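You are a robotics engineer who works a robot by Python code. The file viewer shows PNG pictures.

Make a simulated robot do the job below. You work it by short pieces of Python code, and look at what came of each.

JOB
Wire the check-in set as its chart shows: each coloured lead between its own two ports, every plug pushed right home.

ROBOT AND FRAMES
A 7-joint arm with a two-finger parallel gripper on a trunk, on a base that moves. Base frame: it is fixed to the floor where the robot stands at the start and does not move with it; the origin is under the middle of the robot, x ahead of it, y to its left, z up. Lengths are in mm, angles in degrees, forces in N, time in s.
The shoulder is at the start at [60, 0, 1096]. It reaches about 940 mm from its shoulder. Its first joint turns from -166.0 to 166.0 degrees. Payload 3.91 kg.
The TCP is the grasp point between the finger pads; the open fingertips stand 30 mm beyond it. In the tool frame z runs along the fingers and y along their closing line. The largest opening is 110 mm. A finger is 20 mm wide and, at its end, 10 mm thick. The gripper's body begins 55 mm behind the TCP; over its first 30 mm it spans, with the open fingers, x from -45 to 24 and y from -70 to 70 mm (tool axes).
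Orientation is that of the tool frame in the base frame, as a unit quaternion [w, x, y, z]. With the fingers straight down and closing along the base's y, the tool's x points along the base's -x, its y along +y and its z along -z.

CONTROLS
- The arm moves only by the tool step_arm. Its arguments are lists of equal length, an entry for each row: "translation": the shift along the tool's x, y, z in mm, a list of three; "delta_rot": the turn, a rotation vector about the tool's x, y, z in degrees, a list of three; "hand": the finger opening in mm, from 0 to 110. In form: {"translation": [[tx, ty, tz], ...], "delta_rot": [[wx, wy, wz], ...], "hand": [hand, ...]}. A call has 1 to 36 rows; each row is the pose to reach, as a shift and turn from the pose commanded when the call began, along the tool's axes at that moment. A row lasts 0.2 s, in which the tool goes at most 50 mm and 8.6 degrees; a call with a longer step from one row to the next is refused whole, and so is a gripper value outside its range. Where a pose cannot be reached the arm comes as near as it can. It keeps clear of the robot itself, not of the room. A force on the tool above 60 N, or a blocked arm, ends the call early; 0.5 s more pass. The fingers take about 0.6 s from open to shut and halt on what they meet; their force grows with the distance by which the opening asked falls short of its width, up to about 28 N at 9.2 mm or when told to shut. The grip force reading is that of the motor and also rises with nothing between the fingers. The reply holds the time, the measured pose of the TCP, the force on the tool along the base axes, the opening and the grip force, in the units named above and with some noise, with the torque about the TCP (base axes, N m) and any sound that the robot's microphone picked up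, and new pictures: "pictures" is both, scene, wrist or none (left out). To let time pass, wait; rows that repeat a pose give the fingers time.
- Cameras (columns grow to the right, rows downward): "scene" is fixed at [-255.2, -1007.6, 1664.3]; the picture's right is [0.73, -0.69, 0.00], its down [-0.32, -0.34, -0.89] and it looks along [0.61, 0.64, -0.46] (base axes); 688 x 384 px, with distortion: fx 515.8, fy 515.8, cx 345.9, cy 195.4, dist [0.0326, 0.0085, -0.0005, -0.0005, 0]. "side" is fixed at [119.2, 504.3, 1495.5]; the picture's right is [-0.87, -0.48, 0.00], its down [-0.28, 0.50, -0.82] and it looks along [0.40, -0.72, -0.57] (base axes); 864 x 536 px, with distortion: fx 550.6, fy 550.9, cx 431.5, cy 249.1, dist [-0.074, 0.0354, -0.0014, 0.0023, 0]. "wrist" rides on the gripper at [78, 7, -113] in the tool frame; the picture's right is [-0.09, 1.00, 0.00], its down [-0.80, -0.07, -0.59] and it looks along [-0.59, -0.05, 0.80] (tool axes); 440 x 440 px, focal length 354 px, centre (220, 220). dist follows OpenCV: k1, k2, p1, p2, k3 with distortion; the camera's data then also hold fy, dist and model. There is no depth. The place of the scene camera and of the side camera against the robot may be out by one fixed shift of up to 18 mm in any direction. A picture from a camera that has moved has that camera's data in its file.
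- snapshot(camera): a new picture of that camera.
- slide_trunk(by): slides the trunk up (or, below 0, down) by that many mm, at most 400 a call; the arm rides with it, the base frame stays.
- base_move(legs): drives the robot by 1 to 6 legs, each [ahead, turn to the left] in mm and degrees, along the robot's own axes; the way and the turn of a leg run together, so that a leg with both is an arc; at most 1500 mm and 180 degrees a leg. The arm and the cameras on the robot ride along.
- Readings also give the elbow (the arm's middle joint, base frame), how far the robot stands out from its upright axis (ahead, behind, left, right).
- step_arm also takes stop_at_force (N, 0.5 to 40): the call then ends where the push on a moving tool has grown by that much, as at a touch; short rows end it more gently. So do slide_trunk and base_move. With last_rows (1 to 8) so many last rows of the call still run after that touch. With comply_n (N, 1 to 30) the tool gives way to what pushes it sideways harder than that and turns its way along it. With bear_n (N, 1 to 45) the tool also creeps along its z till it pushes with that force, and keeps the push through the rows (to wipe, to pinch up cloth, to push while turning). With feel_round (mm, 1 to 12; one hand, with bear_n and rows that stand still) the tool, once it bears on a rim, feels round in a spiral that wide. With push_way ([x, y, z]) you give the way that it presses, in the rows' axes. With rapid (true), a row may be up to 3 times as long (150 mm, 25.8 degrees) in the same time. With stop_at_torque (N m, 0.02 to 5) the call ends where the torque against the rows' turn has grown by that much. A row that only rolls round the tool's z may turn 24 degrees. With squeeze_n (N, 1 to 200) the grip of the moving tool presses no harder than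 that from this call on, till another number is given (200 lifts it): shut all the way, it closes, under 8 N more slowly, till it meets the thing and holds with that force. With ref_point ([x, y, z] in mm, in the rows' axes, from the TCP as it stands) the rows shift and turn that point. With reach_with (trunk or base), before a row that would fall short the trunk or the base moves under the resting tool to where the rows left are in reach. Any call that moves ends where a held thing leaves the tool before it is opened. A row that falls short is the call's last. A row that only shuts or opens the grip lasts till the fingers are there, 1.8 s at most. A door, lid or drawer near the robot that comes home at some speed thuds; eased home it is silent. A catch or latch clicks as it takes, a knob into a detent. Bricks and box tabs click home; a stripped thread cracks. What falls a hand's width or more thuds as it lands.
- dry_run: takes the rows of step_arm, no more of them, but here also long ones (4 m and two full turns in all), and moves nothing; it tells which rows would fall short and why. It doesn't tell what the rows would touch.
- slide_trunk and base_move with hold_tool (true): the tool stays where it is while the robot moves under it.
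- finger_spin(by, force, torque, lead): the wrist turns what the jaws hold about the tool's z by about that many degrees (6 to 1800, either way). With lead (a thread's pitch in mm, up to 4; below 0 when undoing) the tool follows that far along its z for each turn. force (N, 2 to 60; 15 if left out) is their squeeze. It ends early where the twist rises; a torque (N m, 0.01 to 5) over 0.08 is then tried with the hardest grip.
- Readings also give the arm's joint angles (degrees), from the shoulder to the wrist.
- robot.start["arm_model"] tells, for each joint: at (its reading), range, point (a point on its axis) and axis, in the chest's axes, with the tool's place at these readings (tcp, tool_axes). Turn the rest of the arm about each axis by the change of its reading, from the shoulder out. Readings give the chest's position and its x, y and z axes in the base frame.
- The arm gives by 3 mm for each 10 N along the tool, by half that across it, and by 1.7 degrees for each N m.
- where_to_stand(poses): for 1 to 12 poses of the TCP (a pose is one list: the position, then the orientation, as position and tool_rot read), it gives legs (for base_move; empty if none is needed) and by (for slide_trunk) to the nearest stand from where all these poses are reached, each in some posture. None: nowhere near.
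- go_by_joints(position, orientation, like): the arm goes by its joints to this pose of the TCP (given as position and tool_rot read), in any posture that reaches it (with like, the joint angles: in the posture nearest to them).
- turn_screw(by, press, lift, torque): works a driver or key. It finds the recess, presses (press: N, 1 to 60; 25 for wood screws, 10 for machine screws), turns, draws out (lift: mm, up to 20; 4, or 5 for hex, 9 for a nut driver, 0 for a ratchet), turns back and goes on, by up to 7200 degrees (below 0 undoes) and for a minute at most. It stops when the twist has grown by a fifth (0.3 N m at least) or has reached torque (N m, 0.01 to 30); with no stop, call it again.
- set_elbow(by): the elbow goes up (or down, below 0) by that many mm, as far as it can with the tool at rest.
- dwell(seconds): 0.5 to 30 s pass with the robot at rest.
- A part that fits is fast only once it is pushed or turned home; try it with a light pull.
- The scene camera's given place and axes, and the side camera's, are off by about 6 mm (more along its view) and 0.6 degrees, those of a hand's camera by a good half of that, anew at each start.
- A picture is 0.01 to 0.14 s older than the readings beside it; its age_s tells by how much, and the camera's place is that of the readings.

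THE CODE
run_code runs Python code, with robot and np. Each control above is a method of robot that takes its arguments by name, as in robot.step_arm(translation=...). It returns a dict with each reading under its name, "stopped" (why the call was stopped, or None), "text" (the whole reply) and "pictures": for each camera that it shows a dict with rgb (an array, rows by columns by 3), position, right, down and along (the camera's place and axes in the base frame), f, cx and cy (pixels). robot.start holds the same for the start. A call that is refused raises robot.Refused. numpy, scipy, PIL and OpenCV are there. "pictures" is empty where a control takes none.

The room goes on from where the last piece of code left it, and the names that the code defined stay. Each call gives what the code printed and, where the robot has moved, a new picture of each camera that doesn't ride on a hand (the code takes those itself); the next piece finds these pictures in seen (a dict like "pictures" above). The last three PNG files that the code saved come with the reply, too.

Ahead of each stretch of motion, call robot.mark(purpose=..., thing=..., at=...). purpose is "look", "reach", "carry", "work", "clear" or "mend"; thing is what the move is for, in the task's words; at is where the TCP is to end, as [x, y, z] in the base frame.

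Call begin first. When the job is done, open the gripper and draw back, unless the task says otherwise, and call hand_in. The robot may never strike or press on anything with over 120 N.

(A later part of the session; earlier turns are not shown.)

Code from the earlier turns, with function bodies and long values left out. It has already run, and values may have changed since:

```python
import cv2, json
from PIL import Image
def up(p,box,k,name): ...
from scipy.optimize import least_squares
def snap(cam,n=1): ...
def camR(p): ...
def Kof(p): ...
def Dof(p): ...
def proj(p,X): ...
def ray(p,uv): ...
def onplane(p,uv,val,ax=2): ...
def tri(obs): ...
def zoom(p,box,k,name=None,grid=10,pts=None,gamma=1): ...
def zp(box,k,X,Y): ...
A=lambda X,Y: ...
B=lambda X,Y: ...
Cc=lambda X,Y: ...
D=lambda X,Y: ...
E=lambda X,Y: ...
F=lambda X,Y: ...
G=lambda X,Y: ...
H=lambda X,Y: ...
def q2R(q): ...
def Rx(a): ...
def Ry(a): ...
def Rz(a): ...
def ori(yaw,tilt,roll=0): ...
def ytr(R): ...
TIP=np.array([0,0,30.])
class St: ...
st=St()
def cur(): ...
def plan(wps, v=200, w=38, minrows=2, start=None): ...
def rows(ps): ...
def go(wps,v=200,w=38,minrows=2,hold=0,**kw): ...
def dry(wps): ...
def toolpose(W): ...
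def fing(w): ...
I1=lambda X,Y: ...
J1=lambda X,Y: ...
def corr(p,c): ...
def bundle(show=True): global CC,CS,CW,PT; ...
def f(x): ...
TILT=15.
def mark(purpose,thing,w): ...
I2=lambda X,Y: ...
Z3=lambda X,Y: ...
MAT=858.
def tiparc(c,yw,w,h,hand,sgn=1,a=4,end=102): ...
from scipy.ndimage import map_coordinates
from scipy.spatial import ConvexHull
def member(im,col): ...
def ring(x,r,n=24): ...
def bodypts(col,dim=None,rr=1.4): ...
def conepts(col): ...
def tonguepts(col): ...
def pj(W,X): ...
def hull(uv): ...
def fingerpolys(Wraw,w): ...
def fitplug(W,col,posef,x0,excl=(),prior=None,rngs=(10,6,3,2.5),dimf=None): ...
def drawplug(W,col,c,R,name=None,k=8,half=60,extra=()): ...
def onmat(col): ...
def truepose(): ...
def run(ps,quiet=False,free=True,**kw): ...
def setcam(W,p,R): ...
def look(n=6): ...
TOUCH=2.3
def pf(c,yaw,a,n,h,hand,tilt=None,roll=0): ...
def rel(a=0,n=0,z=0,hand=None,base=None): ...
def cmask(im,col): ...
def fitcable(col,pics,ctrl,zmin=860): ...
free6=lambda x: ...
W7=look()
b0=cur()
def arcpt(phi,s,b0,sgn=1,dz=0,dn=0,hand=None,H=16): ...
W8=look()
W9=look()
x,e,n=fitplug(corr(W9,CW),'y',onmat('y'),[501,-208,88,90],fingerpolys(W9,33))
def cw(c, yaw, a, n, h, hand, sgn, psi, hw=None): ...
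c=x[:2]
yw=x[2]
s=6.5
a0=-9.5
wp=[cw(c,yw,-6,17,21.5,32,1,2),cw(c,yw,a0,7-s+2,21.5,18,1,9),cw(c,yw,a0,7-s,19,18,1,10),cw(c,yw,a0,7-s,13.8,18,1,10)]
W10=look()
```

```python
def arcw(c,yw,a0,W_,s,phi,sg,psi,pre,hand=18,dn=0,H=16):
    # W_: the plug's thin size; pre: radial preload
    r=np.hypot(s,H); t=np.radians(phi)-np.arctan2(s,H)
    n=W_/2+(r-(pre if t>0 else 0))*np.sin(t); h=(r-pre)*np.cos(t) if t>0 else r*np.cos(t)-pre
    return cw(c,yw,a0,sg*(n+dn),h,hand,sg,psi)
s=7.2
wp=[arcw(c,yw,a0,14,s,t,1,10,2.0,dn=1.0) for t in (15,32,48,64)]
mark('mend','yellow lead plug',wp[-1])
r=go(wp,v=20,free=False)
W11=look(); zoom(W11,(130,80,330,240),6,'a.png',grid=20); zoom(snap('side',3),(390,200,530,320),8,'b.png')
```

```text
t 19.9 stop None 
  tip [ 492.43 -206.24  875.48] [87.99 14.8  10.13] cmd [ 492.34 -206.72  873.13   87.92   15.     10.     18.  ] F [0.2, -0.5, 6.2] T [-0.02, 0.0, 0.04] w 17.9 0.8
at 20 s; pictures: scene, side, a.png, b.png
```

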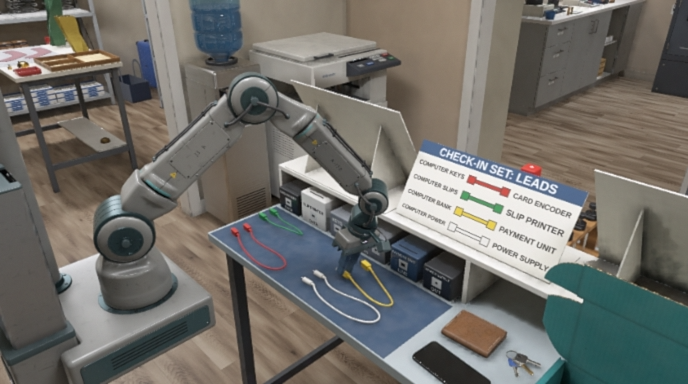

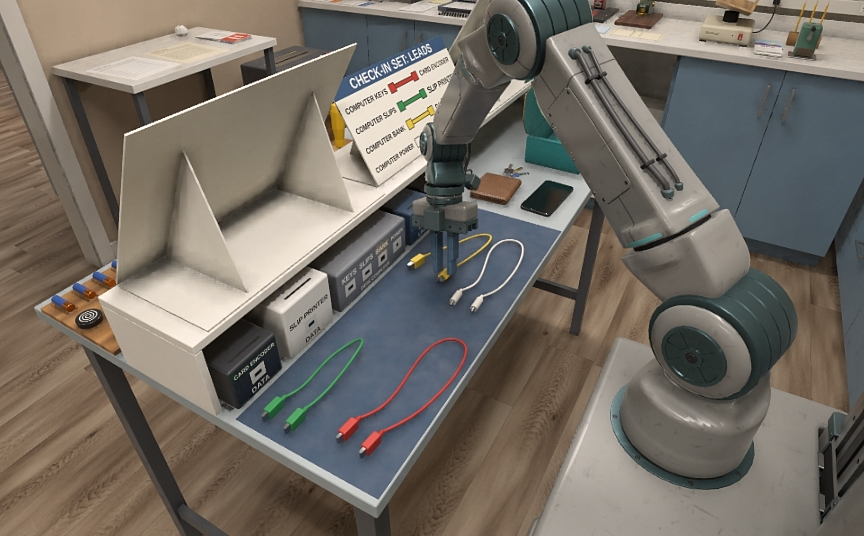

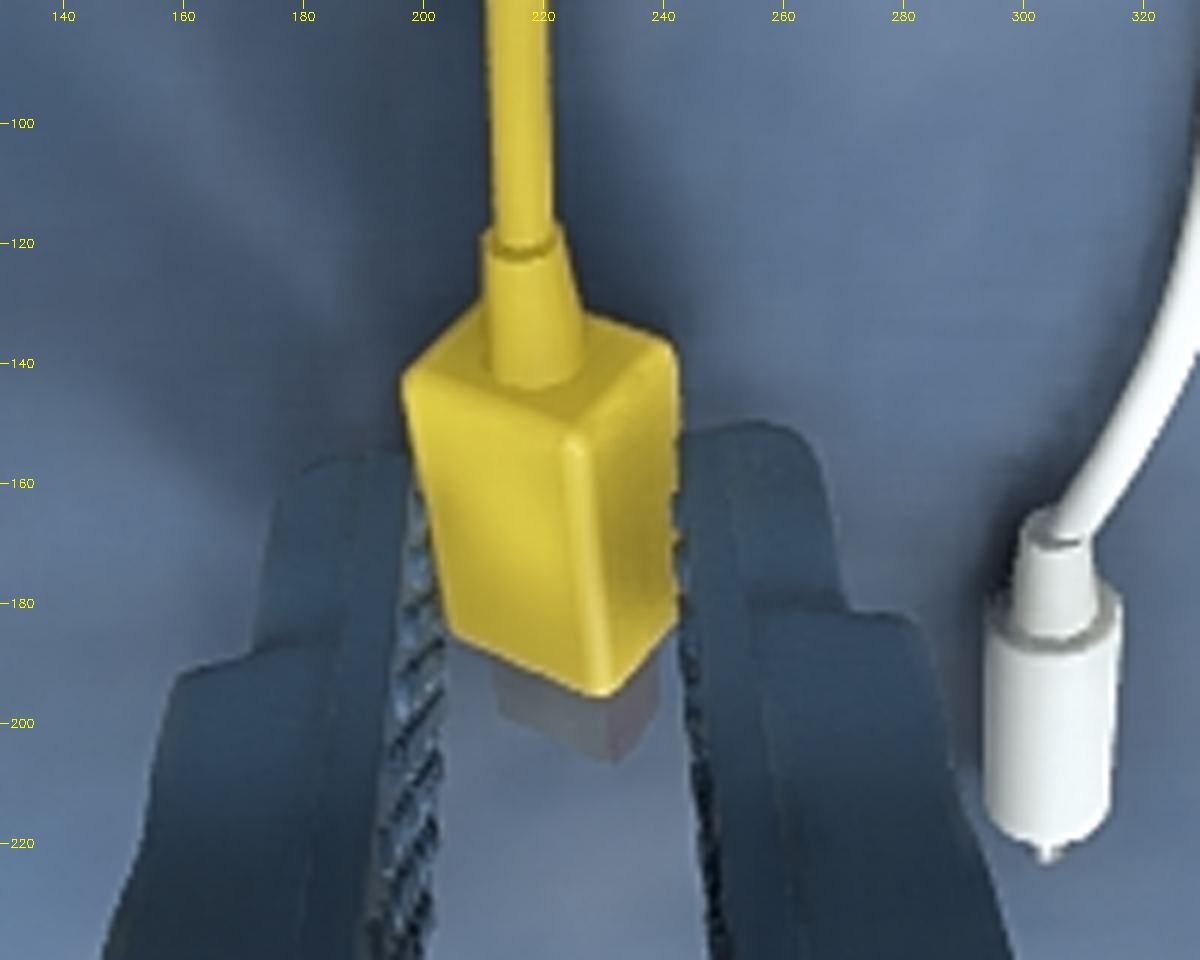

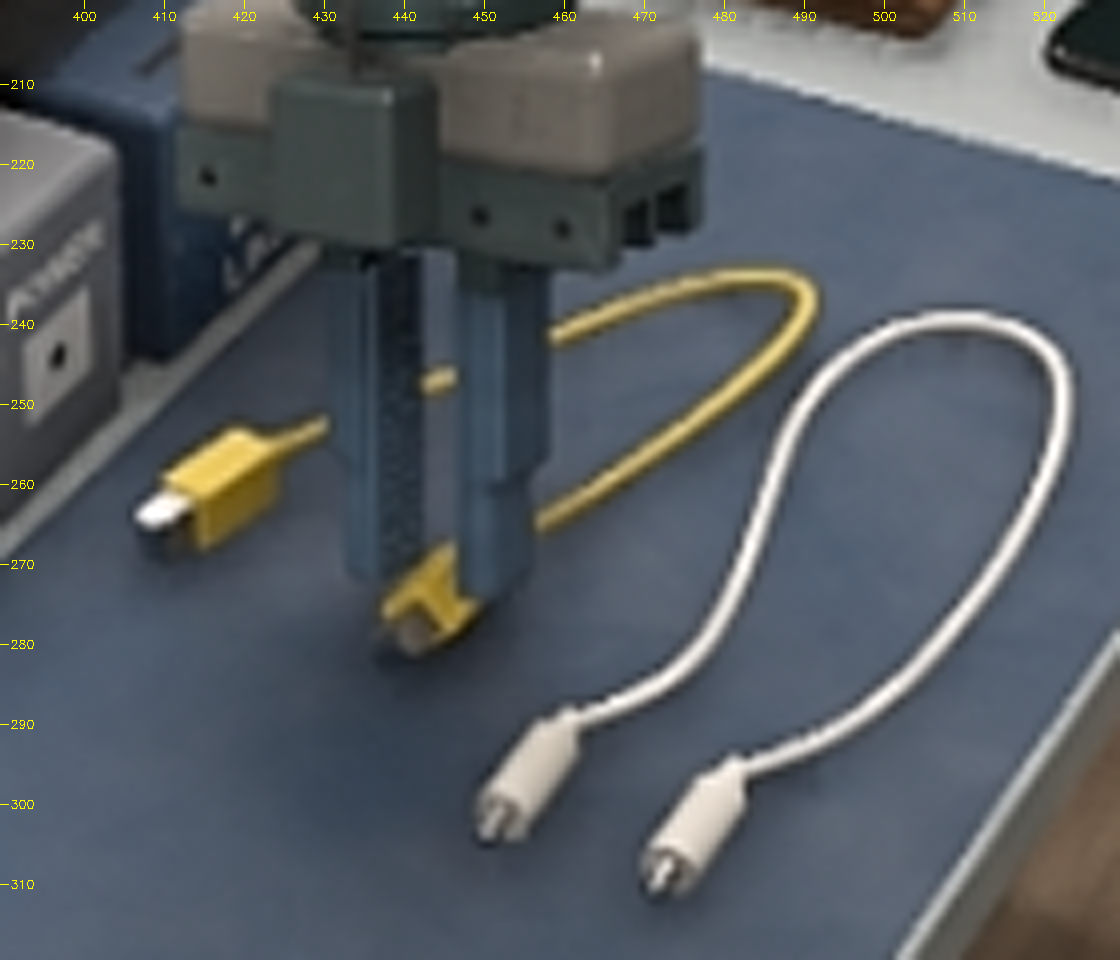

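```python
def intool(Wr,c,R):
    p,Rt=toolpose(Wr); return Rt.T@(c-p),Rt.T@R
ims=[]
for Wr,tip,o,x0,w in[(W11,[492.43,-206.24,875.48],(88,14.9,10.1),[491,-207,88,40],17.9),(W8,[502.03,-202.16,881],(84.9,15,.1),[492,-207,86,40],33.3),(W10,[509.28,-207.14,877.29],(88,15,10),[500,-207,88,90],17.5),(W7,[520.12,-202.42,878.93],(84.9,15,0),[501,-207,86,90],33)]:
    Wq=setcam(Wr,np.array(tip)-ori(*o)@TIP,ori(*o))
    x,e,n=fitplug(corr(Wq,CW),'y',onmat('y'),x0,fingerpolys(Wq,w)); print(x,e,n)
    cc,Rp=onmat('y')(x); p,Rt=toolpose(Wq)
    print('  finger corners in plug frame',[Rp.T@(p+Rt@[10,sy*(w/2+.5),30]-cc) for sy in(1,-1)])
    ims.append(drawplug(corr(Wq,CW),'y',cc,Rp,k=6,extra=[p+np.array([[a,sy*w/2,z] for a in(-10,10) for z in (30,10)])@Rt.T for sy in(-1,1)]))
Image.fromarray(np.vstack([np.hstack(ims[:2]),np.hstack(ims[2:])])).save('a.png')
```

```text
[ 491.59 -207.09   90.49   44.15] 0.5807406979865846 65
  finger corners in plug frame [array([-8.39, 10.87, -2.18]), array([-9.2 , -4.77,  8.39])]
[ 489.02 -208.06   87.76   46.84] 0.3251594130134663 92
  finger corners in plug frame [array([-2.39, 10.48,  3.18]), array([ -4.1 , -13.  ,  28.13])]
[ 498.59 -207.6    90.03   90.74] 0.29394400091766215 74
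  finger corners in plug frame [array([-8.86, 10.27,  0.66]), array([-9.51,  7.29, 18.91])]
[ 499.91 -207.62   86.4    90.25] 0.2586118985312851 83
  finger corners in plug frame [array([-2.75, 10.32,  2.55]), array([-3.64, 10.47, 36.54])]
at 20 s; pictures: a.png
```

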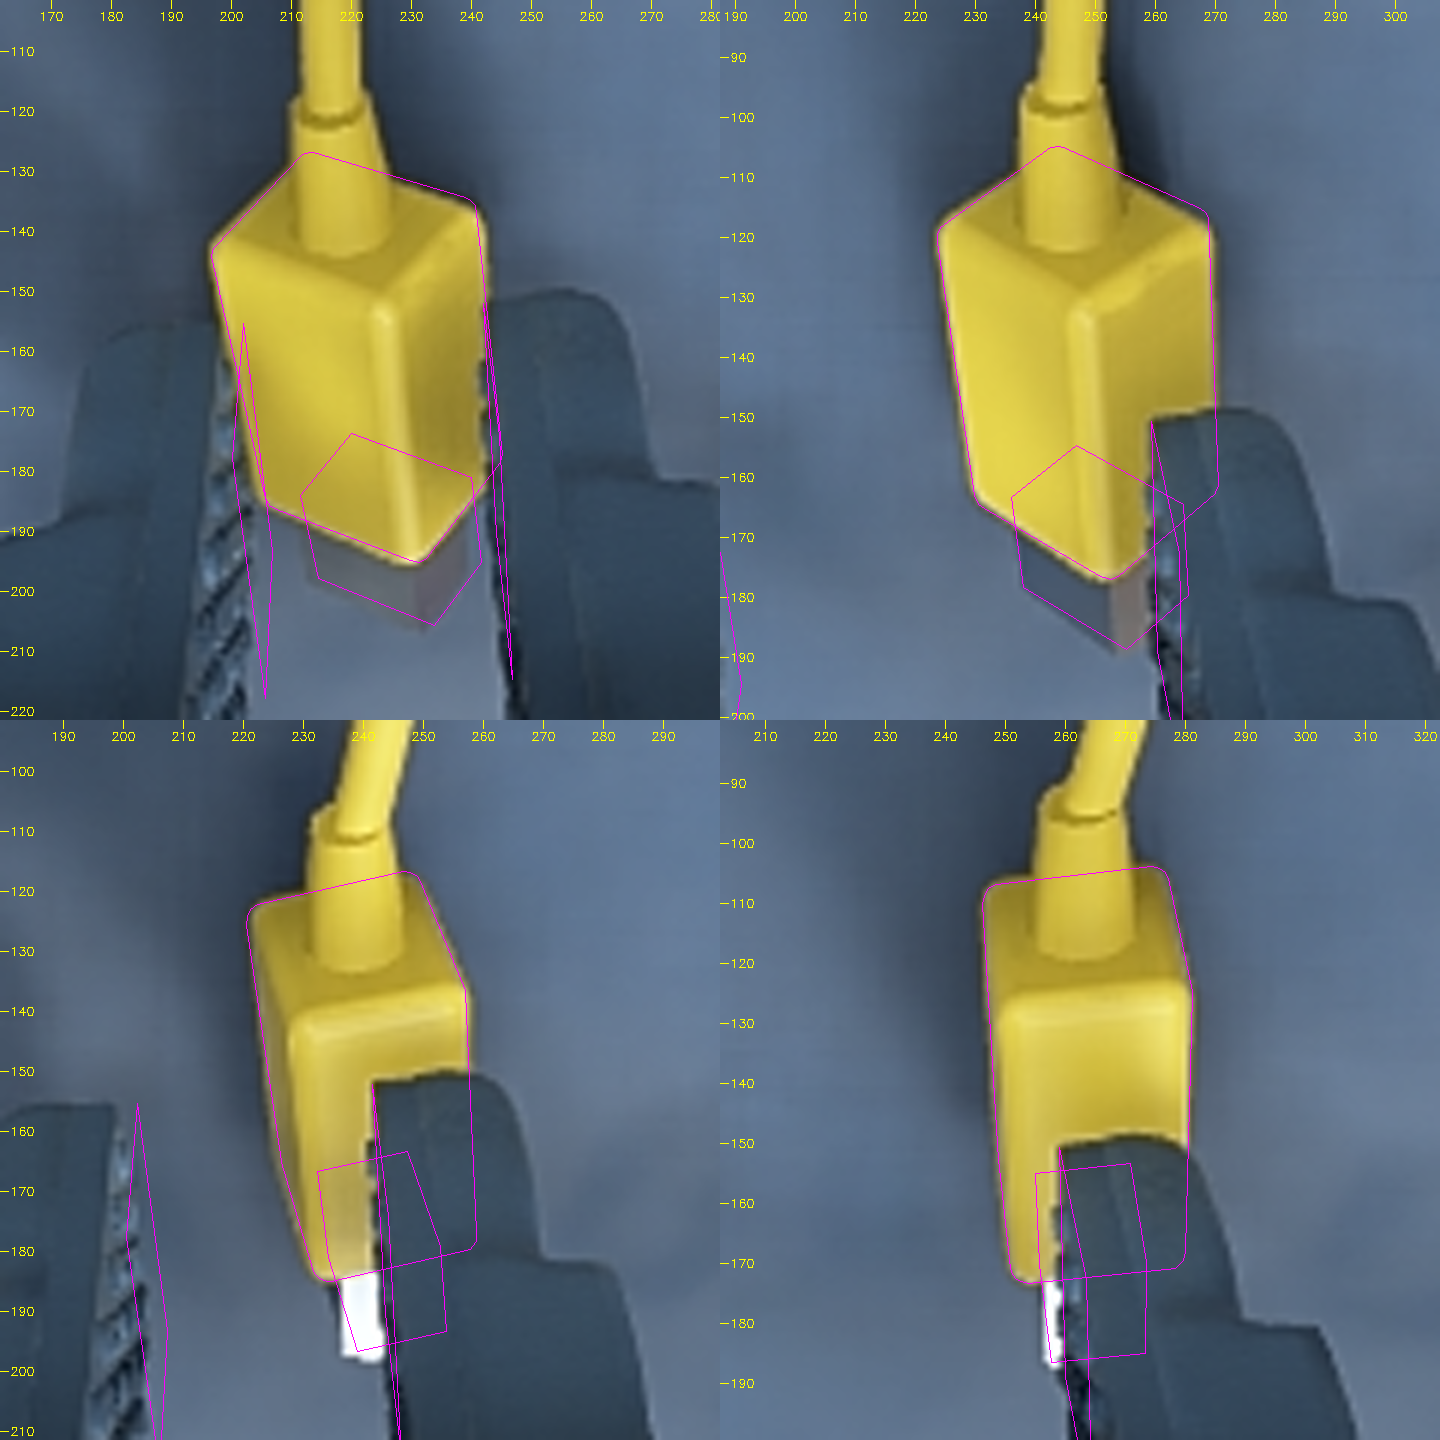

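```python
b0=cur()
wp=[rel(0,-2,.3,18,b0),rel(0,-3.2,.3,21,b0)]
ps=[(w[:3]-st.R@TIP,st.R,w[6]) for w in wp]
mark('mend','yellow lead plug',wp[-1])
r=run(ps,free=False)
MAT=860.; TOUCH=.3
def looktrue(n=6): return setcam(snap('wrist',n),st.tp,st.tR)
def rollstate(col,x0,name='a.png'):
    Wq=looktrue(); w=st.r['grip_width']
    x,e,n=fitplug(corr(Wq,CW),col,onmat(col),x0,fingerpolys(Wq,w)); print(x,e,n)
    cc,Rp=onmat(col)(x); p,Rt=toolpose(Wq)
    print('  finger corners in plug frame',[Rp.T@(p+Rt@[10,sy*(w/2),30]-cc) for sy in(1,-1)])
    drawplug(corr(Wq,CW),col,cc,Rp,name,k=8); return x
x=rollstate('y',[492,-209,90,46])
```

```text
t 20.8 stop None 
  tip [ 496.36 -206.63  872.07] [88.09 14.84  9.97] cmd [ 495.54 -206.84  873.43   87.92   15.     10.     21.  ] F [-0.4, 0.0, -0.1] T [0.0, 0.01, -0.02] w 20.8 0.0
[ 495.13 -210.42   90.04   45.73] 0.5 82
  finger corners in plug frame [array([-5.51,  7.35, -6.49]), array([-6.2 , -9.52,  5.65])]
at 21 s; pictures: scene, side, a.png
```

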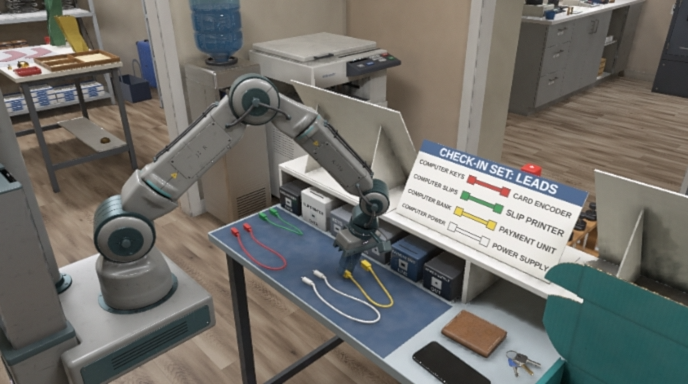

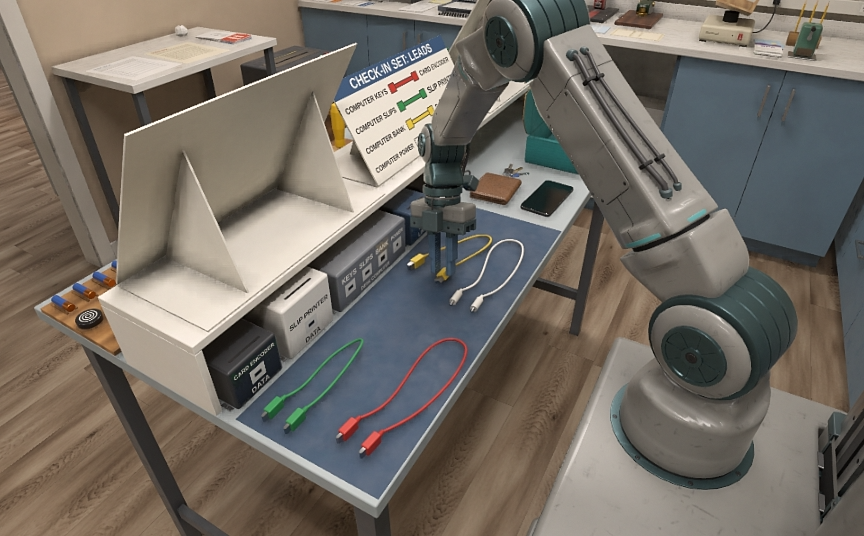

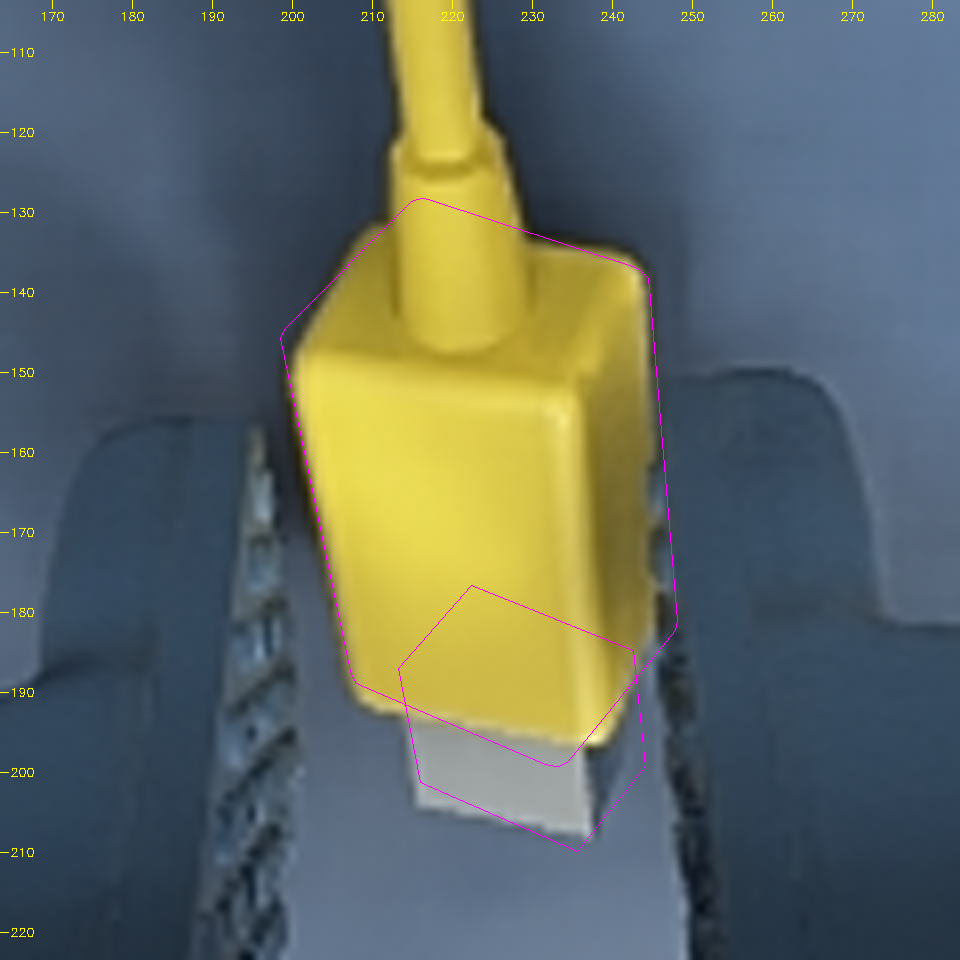

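```python
def fitmulti(W,col,posef,x0s,excl=(),**kw):
    out=[]
    for x0 in x0s:
        try:
            x,e,n=fitplug(W,col,posef,x0,excl,**kw); out.append((e*(100/n)**2,x,e,n))
        except Exception as ex: pass
    out.sort(key=lambda o:o[0]); return out[0][1:]
def fitplug(W,col,posef,x0,excl=(),prior=None,rngs=(10,7,5,3,2.5),dimf=None):
    M=cv2.GaussianBlur(member(W['rgb'],col),(0,0),.6); x=np.array(x0,float)
    for rng in rngs:
        c,R=posef(x); bp=bodypts(col,dimf(x) if dimf else None); Hh=hull(pj(W,c+bp@R.T)); ex=[hull(pj(W,c+conepts(col)@R.T))]+list(excl)
        Q=np.vstack([Hh,Hh[:1]]); sl=np.r_[0,np.cumsum(np.linalg.norm(np.diff(Q,axis=0),axis=1))]; P=[];N=[];Bi=[]
        for s in np.arange(0,sl[-1],1.5):
            i=np.searchsorted(sl,s,'right')-1; t=(Q[i+1]-Q[i])/(sl[i+1]-sl[i]); q=Q[i]+t*(s-sl[i]); n=np.array([t[1],-t[0]])
            if any(cv2.pointPolygonTest(e.astype(np.float32),(float(q[0]),float(q[1])),True)>-1 for e in ex): continue
            d=np.arange(-rng-1,rng+1.01,.25); pr=map_coordinates(M,[q[1]+d*n[1],q[0]+d*n[0]],order=1,mode='nearest'); g=pr[:-8]-pr[8:]; j=g.argmax()
            if g[j]<10 or j in(0,len(g)-1): continue
            P.append(q+n*d[j+4]);N.append(n);Bi.append((i,(s-sl[i])/(sl[i+1]-sl[i])))
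        P=np.array(P);N=np.array(N); vi=ConvexHull(pj(W,c+bp@R.T)).vertices; vi=np.r_[vi,vi[:1]]
        i0=vi[[b[0] for b in Bi]]; i1=vi[[b[0]+1 for b in Bi]]; fr=np.array([b[1] for b in Bi])[:,None]; xs=x.copy()
        def f(dx):
            x=xs+dx; c,R=posef(x); b=bodypts(col,dimf(x)) if dimf else bp
            r=((P-pj(W,c+(b[i0]*(1-fr)+b[i1]*fr)@R.T))*N).sum(1)
            return np.r_[r,prior(x)] if prior else r
        r=least_squares(f,np.zeros(len(x)),loss='cauchy' if rng<5 else 'soft_l1',f_scale=.7 if rng<5 else 2); x=xs+r.x
    return x,float(np.mean(np.minimum(np.abs(r.fun),2))),len(P)
x=rollstate('y',[494,-209,88,26])
zoom(snap('side',3),(390,200,530,320),8,'b.png')
```

```text
[ 495.09 -210.21   89.77   31.94] 0.44201843332513574 92
  finger corners in plug frame [array([-5.77,  8.87, -4.14]), array([ -6.37, -10.42,   3.63])]
at 21 s; pictures: a.png, b.png
```

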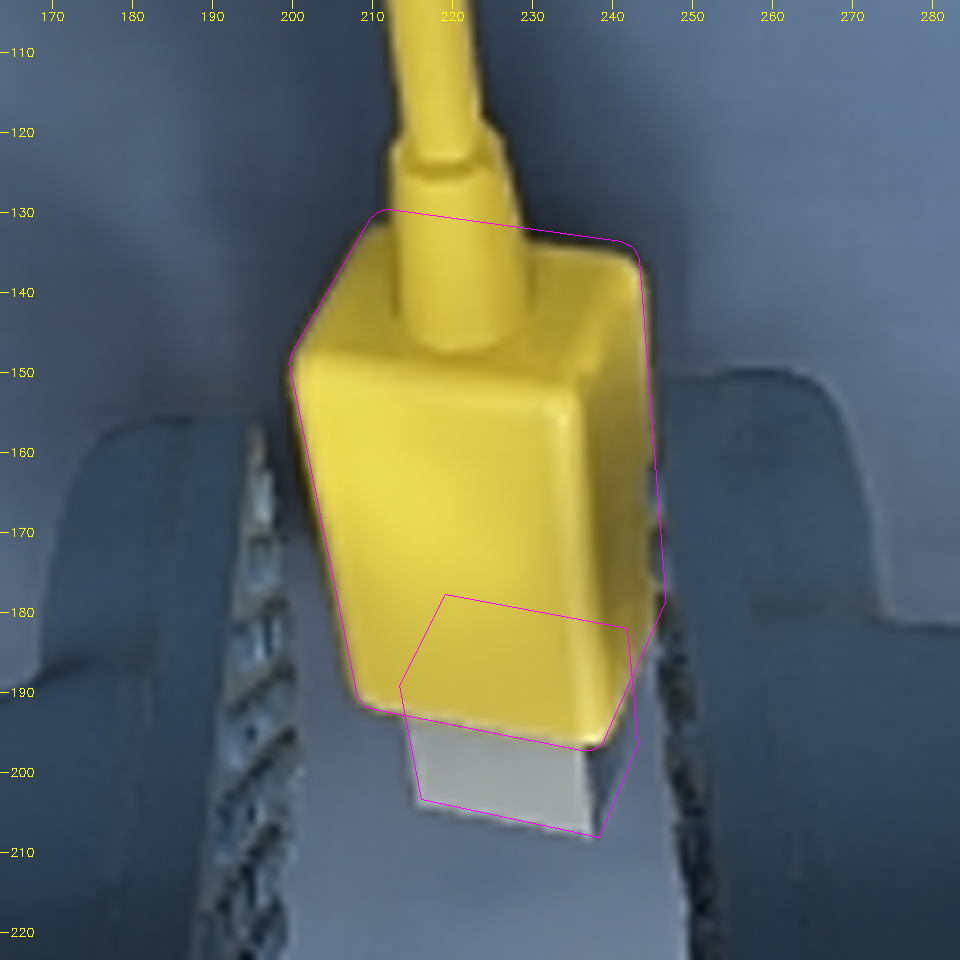

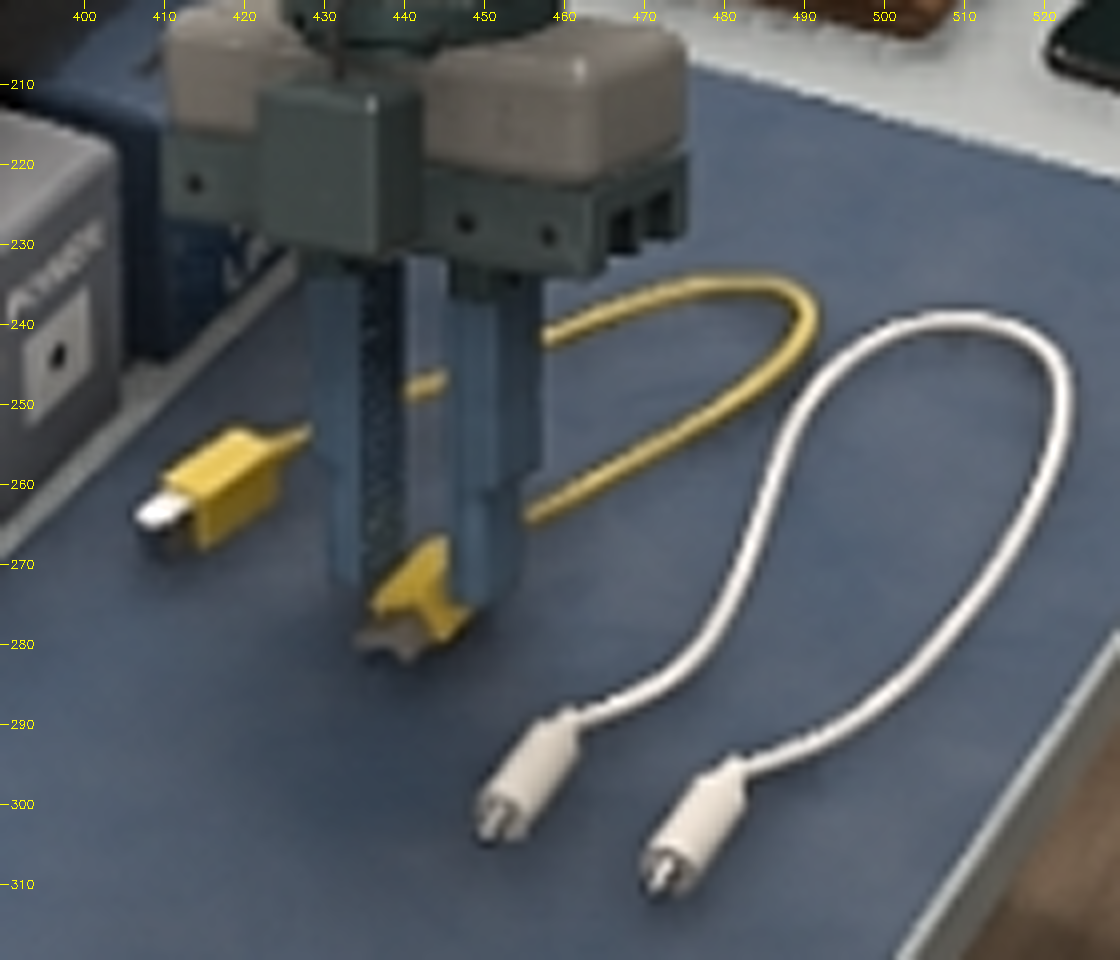

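```python
st.p=st.p+.4*(st.tp-st.p)
q=st.p+st.R@[10,10.4,30]; cq=q[:2]; hq=q[2]-MAT-TOUCH; print(q,hq)
yw=cur()[3]
w1=cw(cq,yw,0,.8,hq-1,18,1,10,hw=9.7)
wp=[w1,cw(cq,yw,0,2.8,hq-4.5,18,1,8,hw=9.2),cw(cq,yw+1,0,4.6,2.2,18,1,0,hw=8.8)]
mark('mend','yellow lead plug',wp[-1])
ps=[(w1[:3]-ori(*w1[3:6])@TIP,ori(*w1[3:6]),18.)]+plan(wp[1:],v=12,w=14,start=w1)
r=run(ps)
x=rollstate('y',[491,-210,89,8])
zoom(snap('side',3),(390,200,530,320),8,'b.png')
```

```text
[ 484.84 -215.98  872.15] 11.851933978756687
t 22.4 stop stopped in row 6: the held thing left the tool; the commanded pose is now the measured one 
  tip [ 489.23 -207.13  867.39] [88.47 14.8   3.75] cmd [ 489.22 -206.41  865.09   88.92   15.      0.     18.  ] F [-1.0, -0.3, 0.1] T [0.0, 0.06, 0.0] w 18.0 0.2
[ 489.87 -209.67   89.95    6.18] 0.388680016736769 77
  finger corners in plug frame [array([-6.89,  9.72, -3.46]), array([-7.36, -8.26, -2.69])]
at 23 s; pictures: scene, side, a.png, b.png
```

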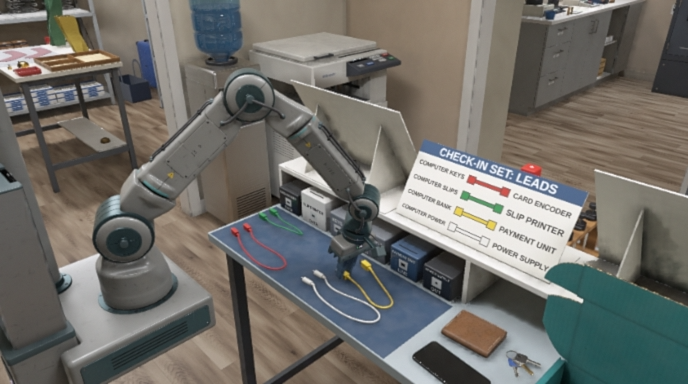

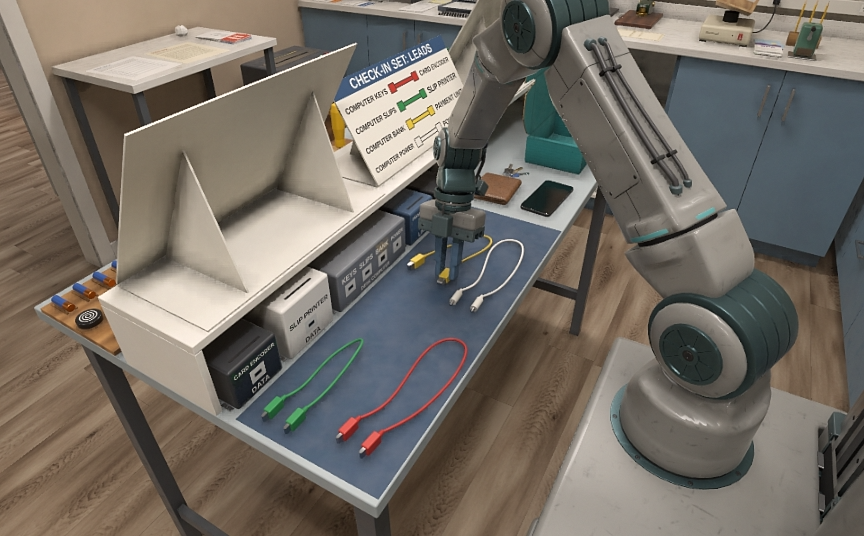

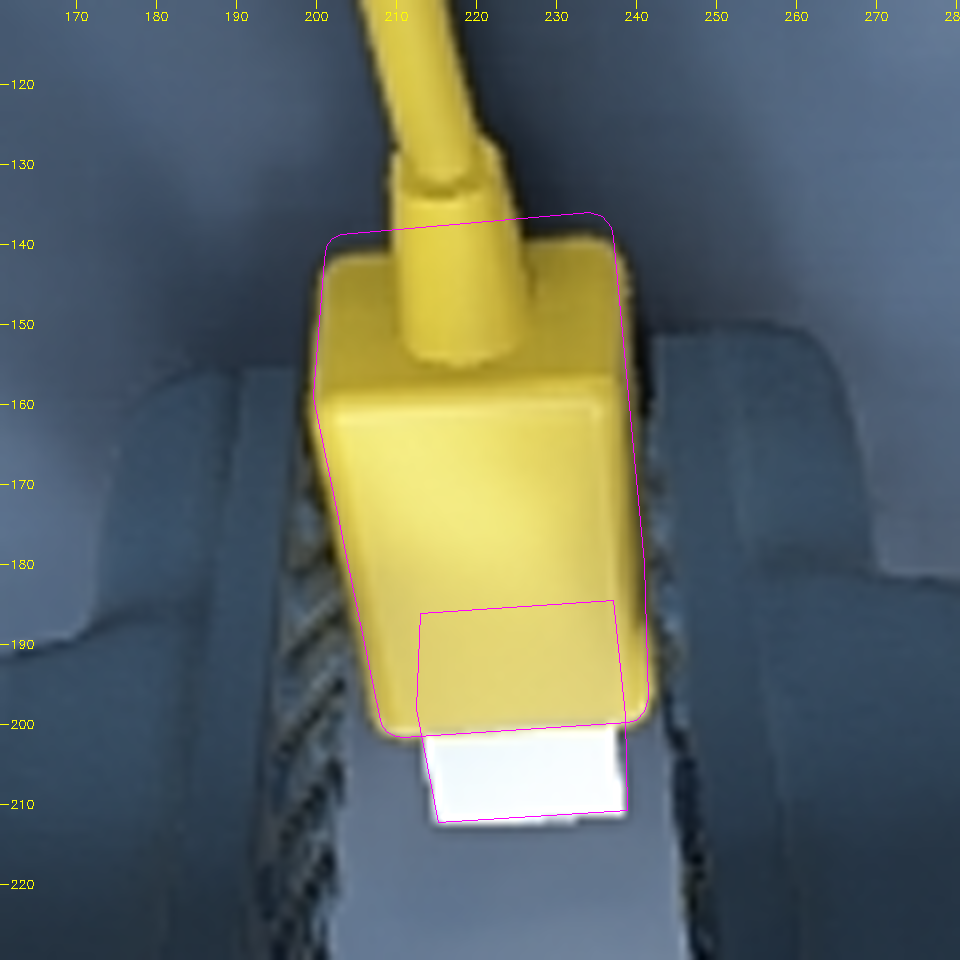

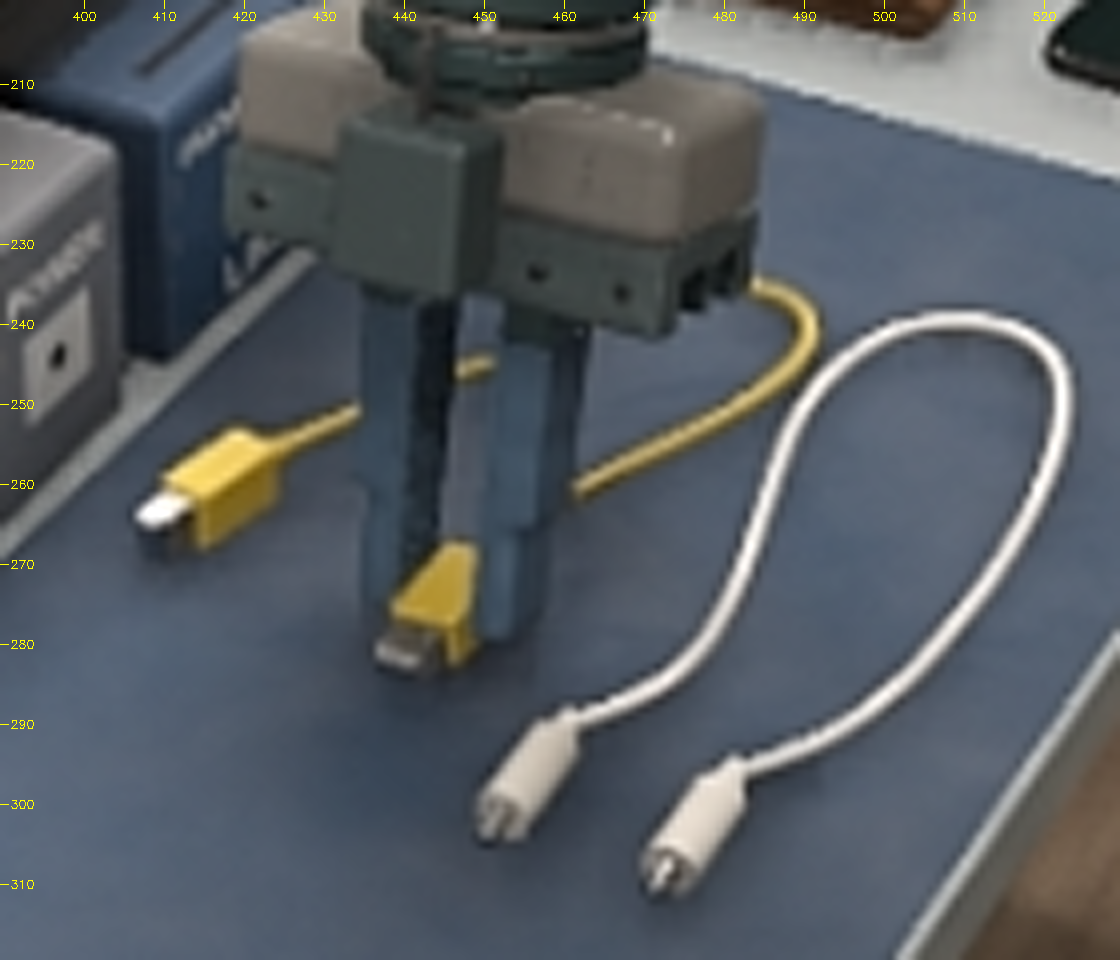

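```python
c=x[:2]; yw=89.7
wp=[pf(c,yw,-1.8,0,2.0,18)]
mark('reach','yellow lead plug',wp[-1])
ps=plan(wp,v=20,w=15); ps+=[(ps[-1][0],ps[-1][1],0.)]
r=run(ps)
x=rollstate('y',[c[0],c[1],90,0]); WG=look()
```

```text
t 24.0 stop None 
  tip [ 490.64 -211.66  865.08] [89.64 14.91  0.29] cmd [ 489.86 -211.47  864.89   89.7    15.      0.      0.  ] F [-0.3, -0.5, 0.7] T [0.04, -0.02, 0.03] w 16.2 27.7
[ 491.29 -210.4    89.49    0.31] 0.37809425247935474 65
  finger corners in plug frame [array([-10.95,   8.71,  -4.54]), array([-10.9 ,  -7.49,  -4.54])]
at 24 s; pictures: scene, side, a.png
```

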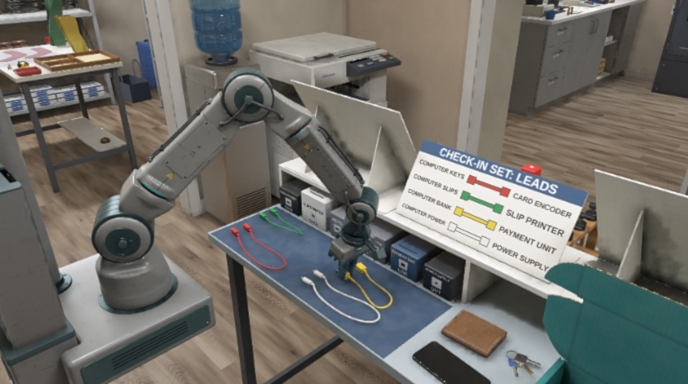

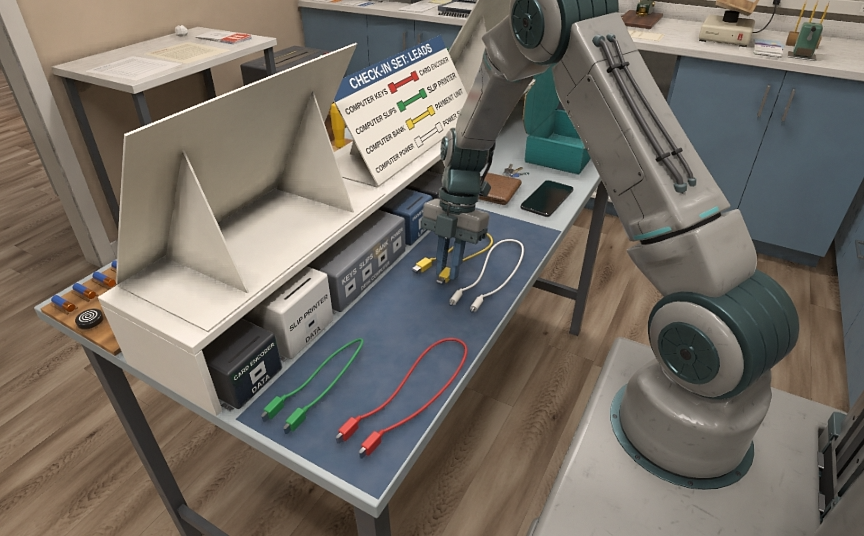

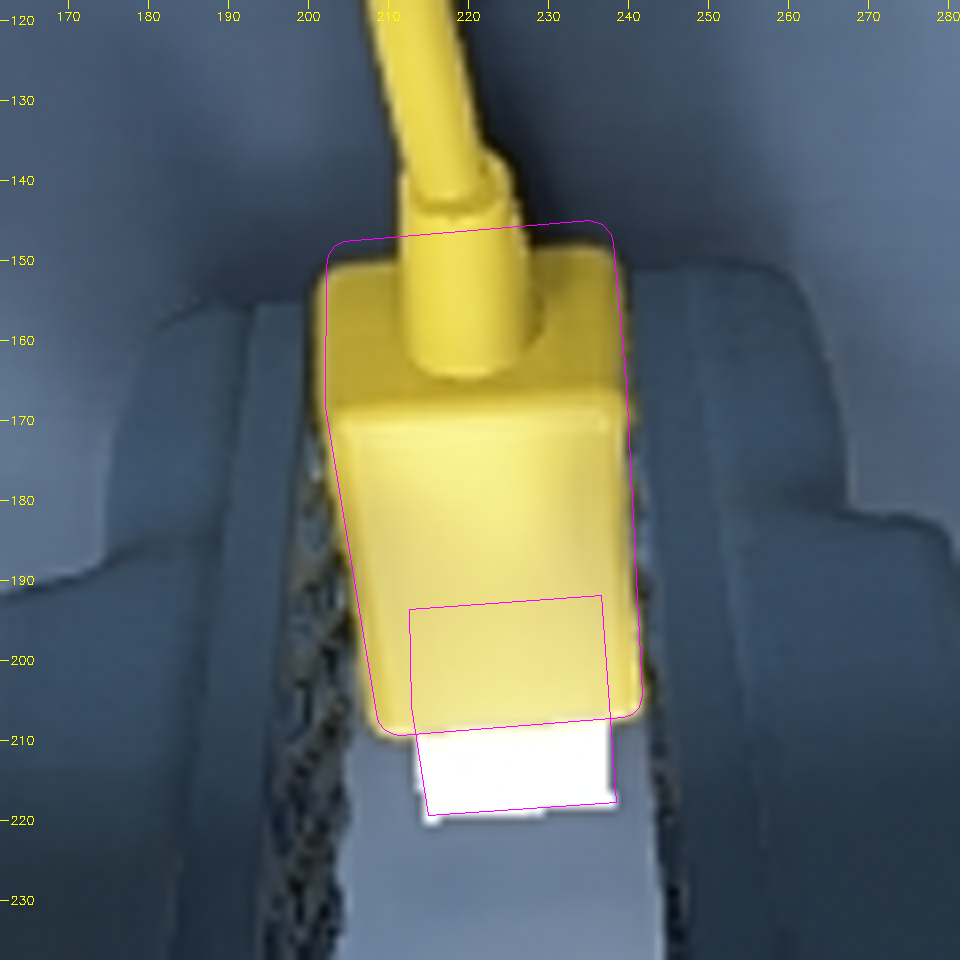

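```python
GZ=(st.tp+st.tR@TIP)[2]/2+cur()[2]/2; print('grasp z',GZ)
SG1=snap('side',3)
wp=[[497,-203,893,72,15,0,0],[540,-170,896,12,15,0,0],[564,-164.5,GZ+29.5,0,15,0,0]]
mark('carry','yellow lead plug to computer BANK port',wp[-1])
r=go(wp,v=80)
WP1=look(8); zoom(WP1,(0,0,440,300),3,'a.png',grid=20); zoom(WP1,(160,140,290,270),8,'b.png'); zoom(snap('side',3),(350,180,540,330),7,'c.png')
```

```text
grasp z 865.0241696382352
t 27.4 stop None 
  tip [ 564.9  -162.86  893.95] [-0.01 15.21 -0.01] cmd [ 564.   -164.5   894.52   -0.     15.      0.      0.  ] F [-0.1, -0.1, 0.0] T [0.01, 0.0, -0.05] w 16.2 28.2
at 28 s; pictures: scene, side, a.png, b.png, c.png
```

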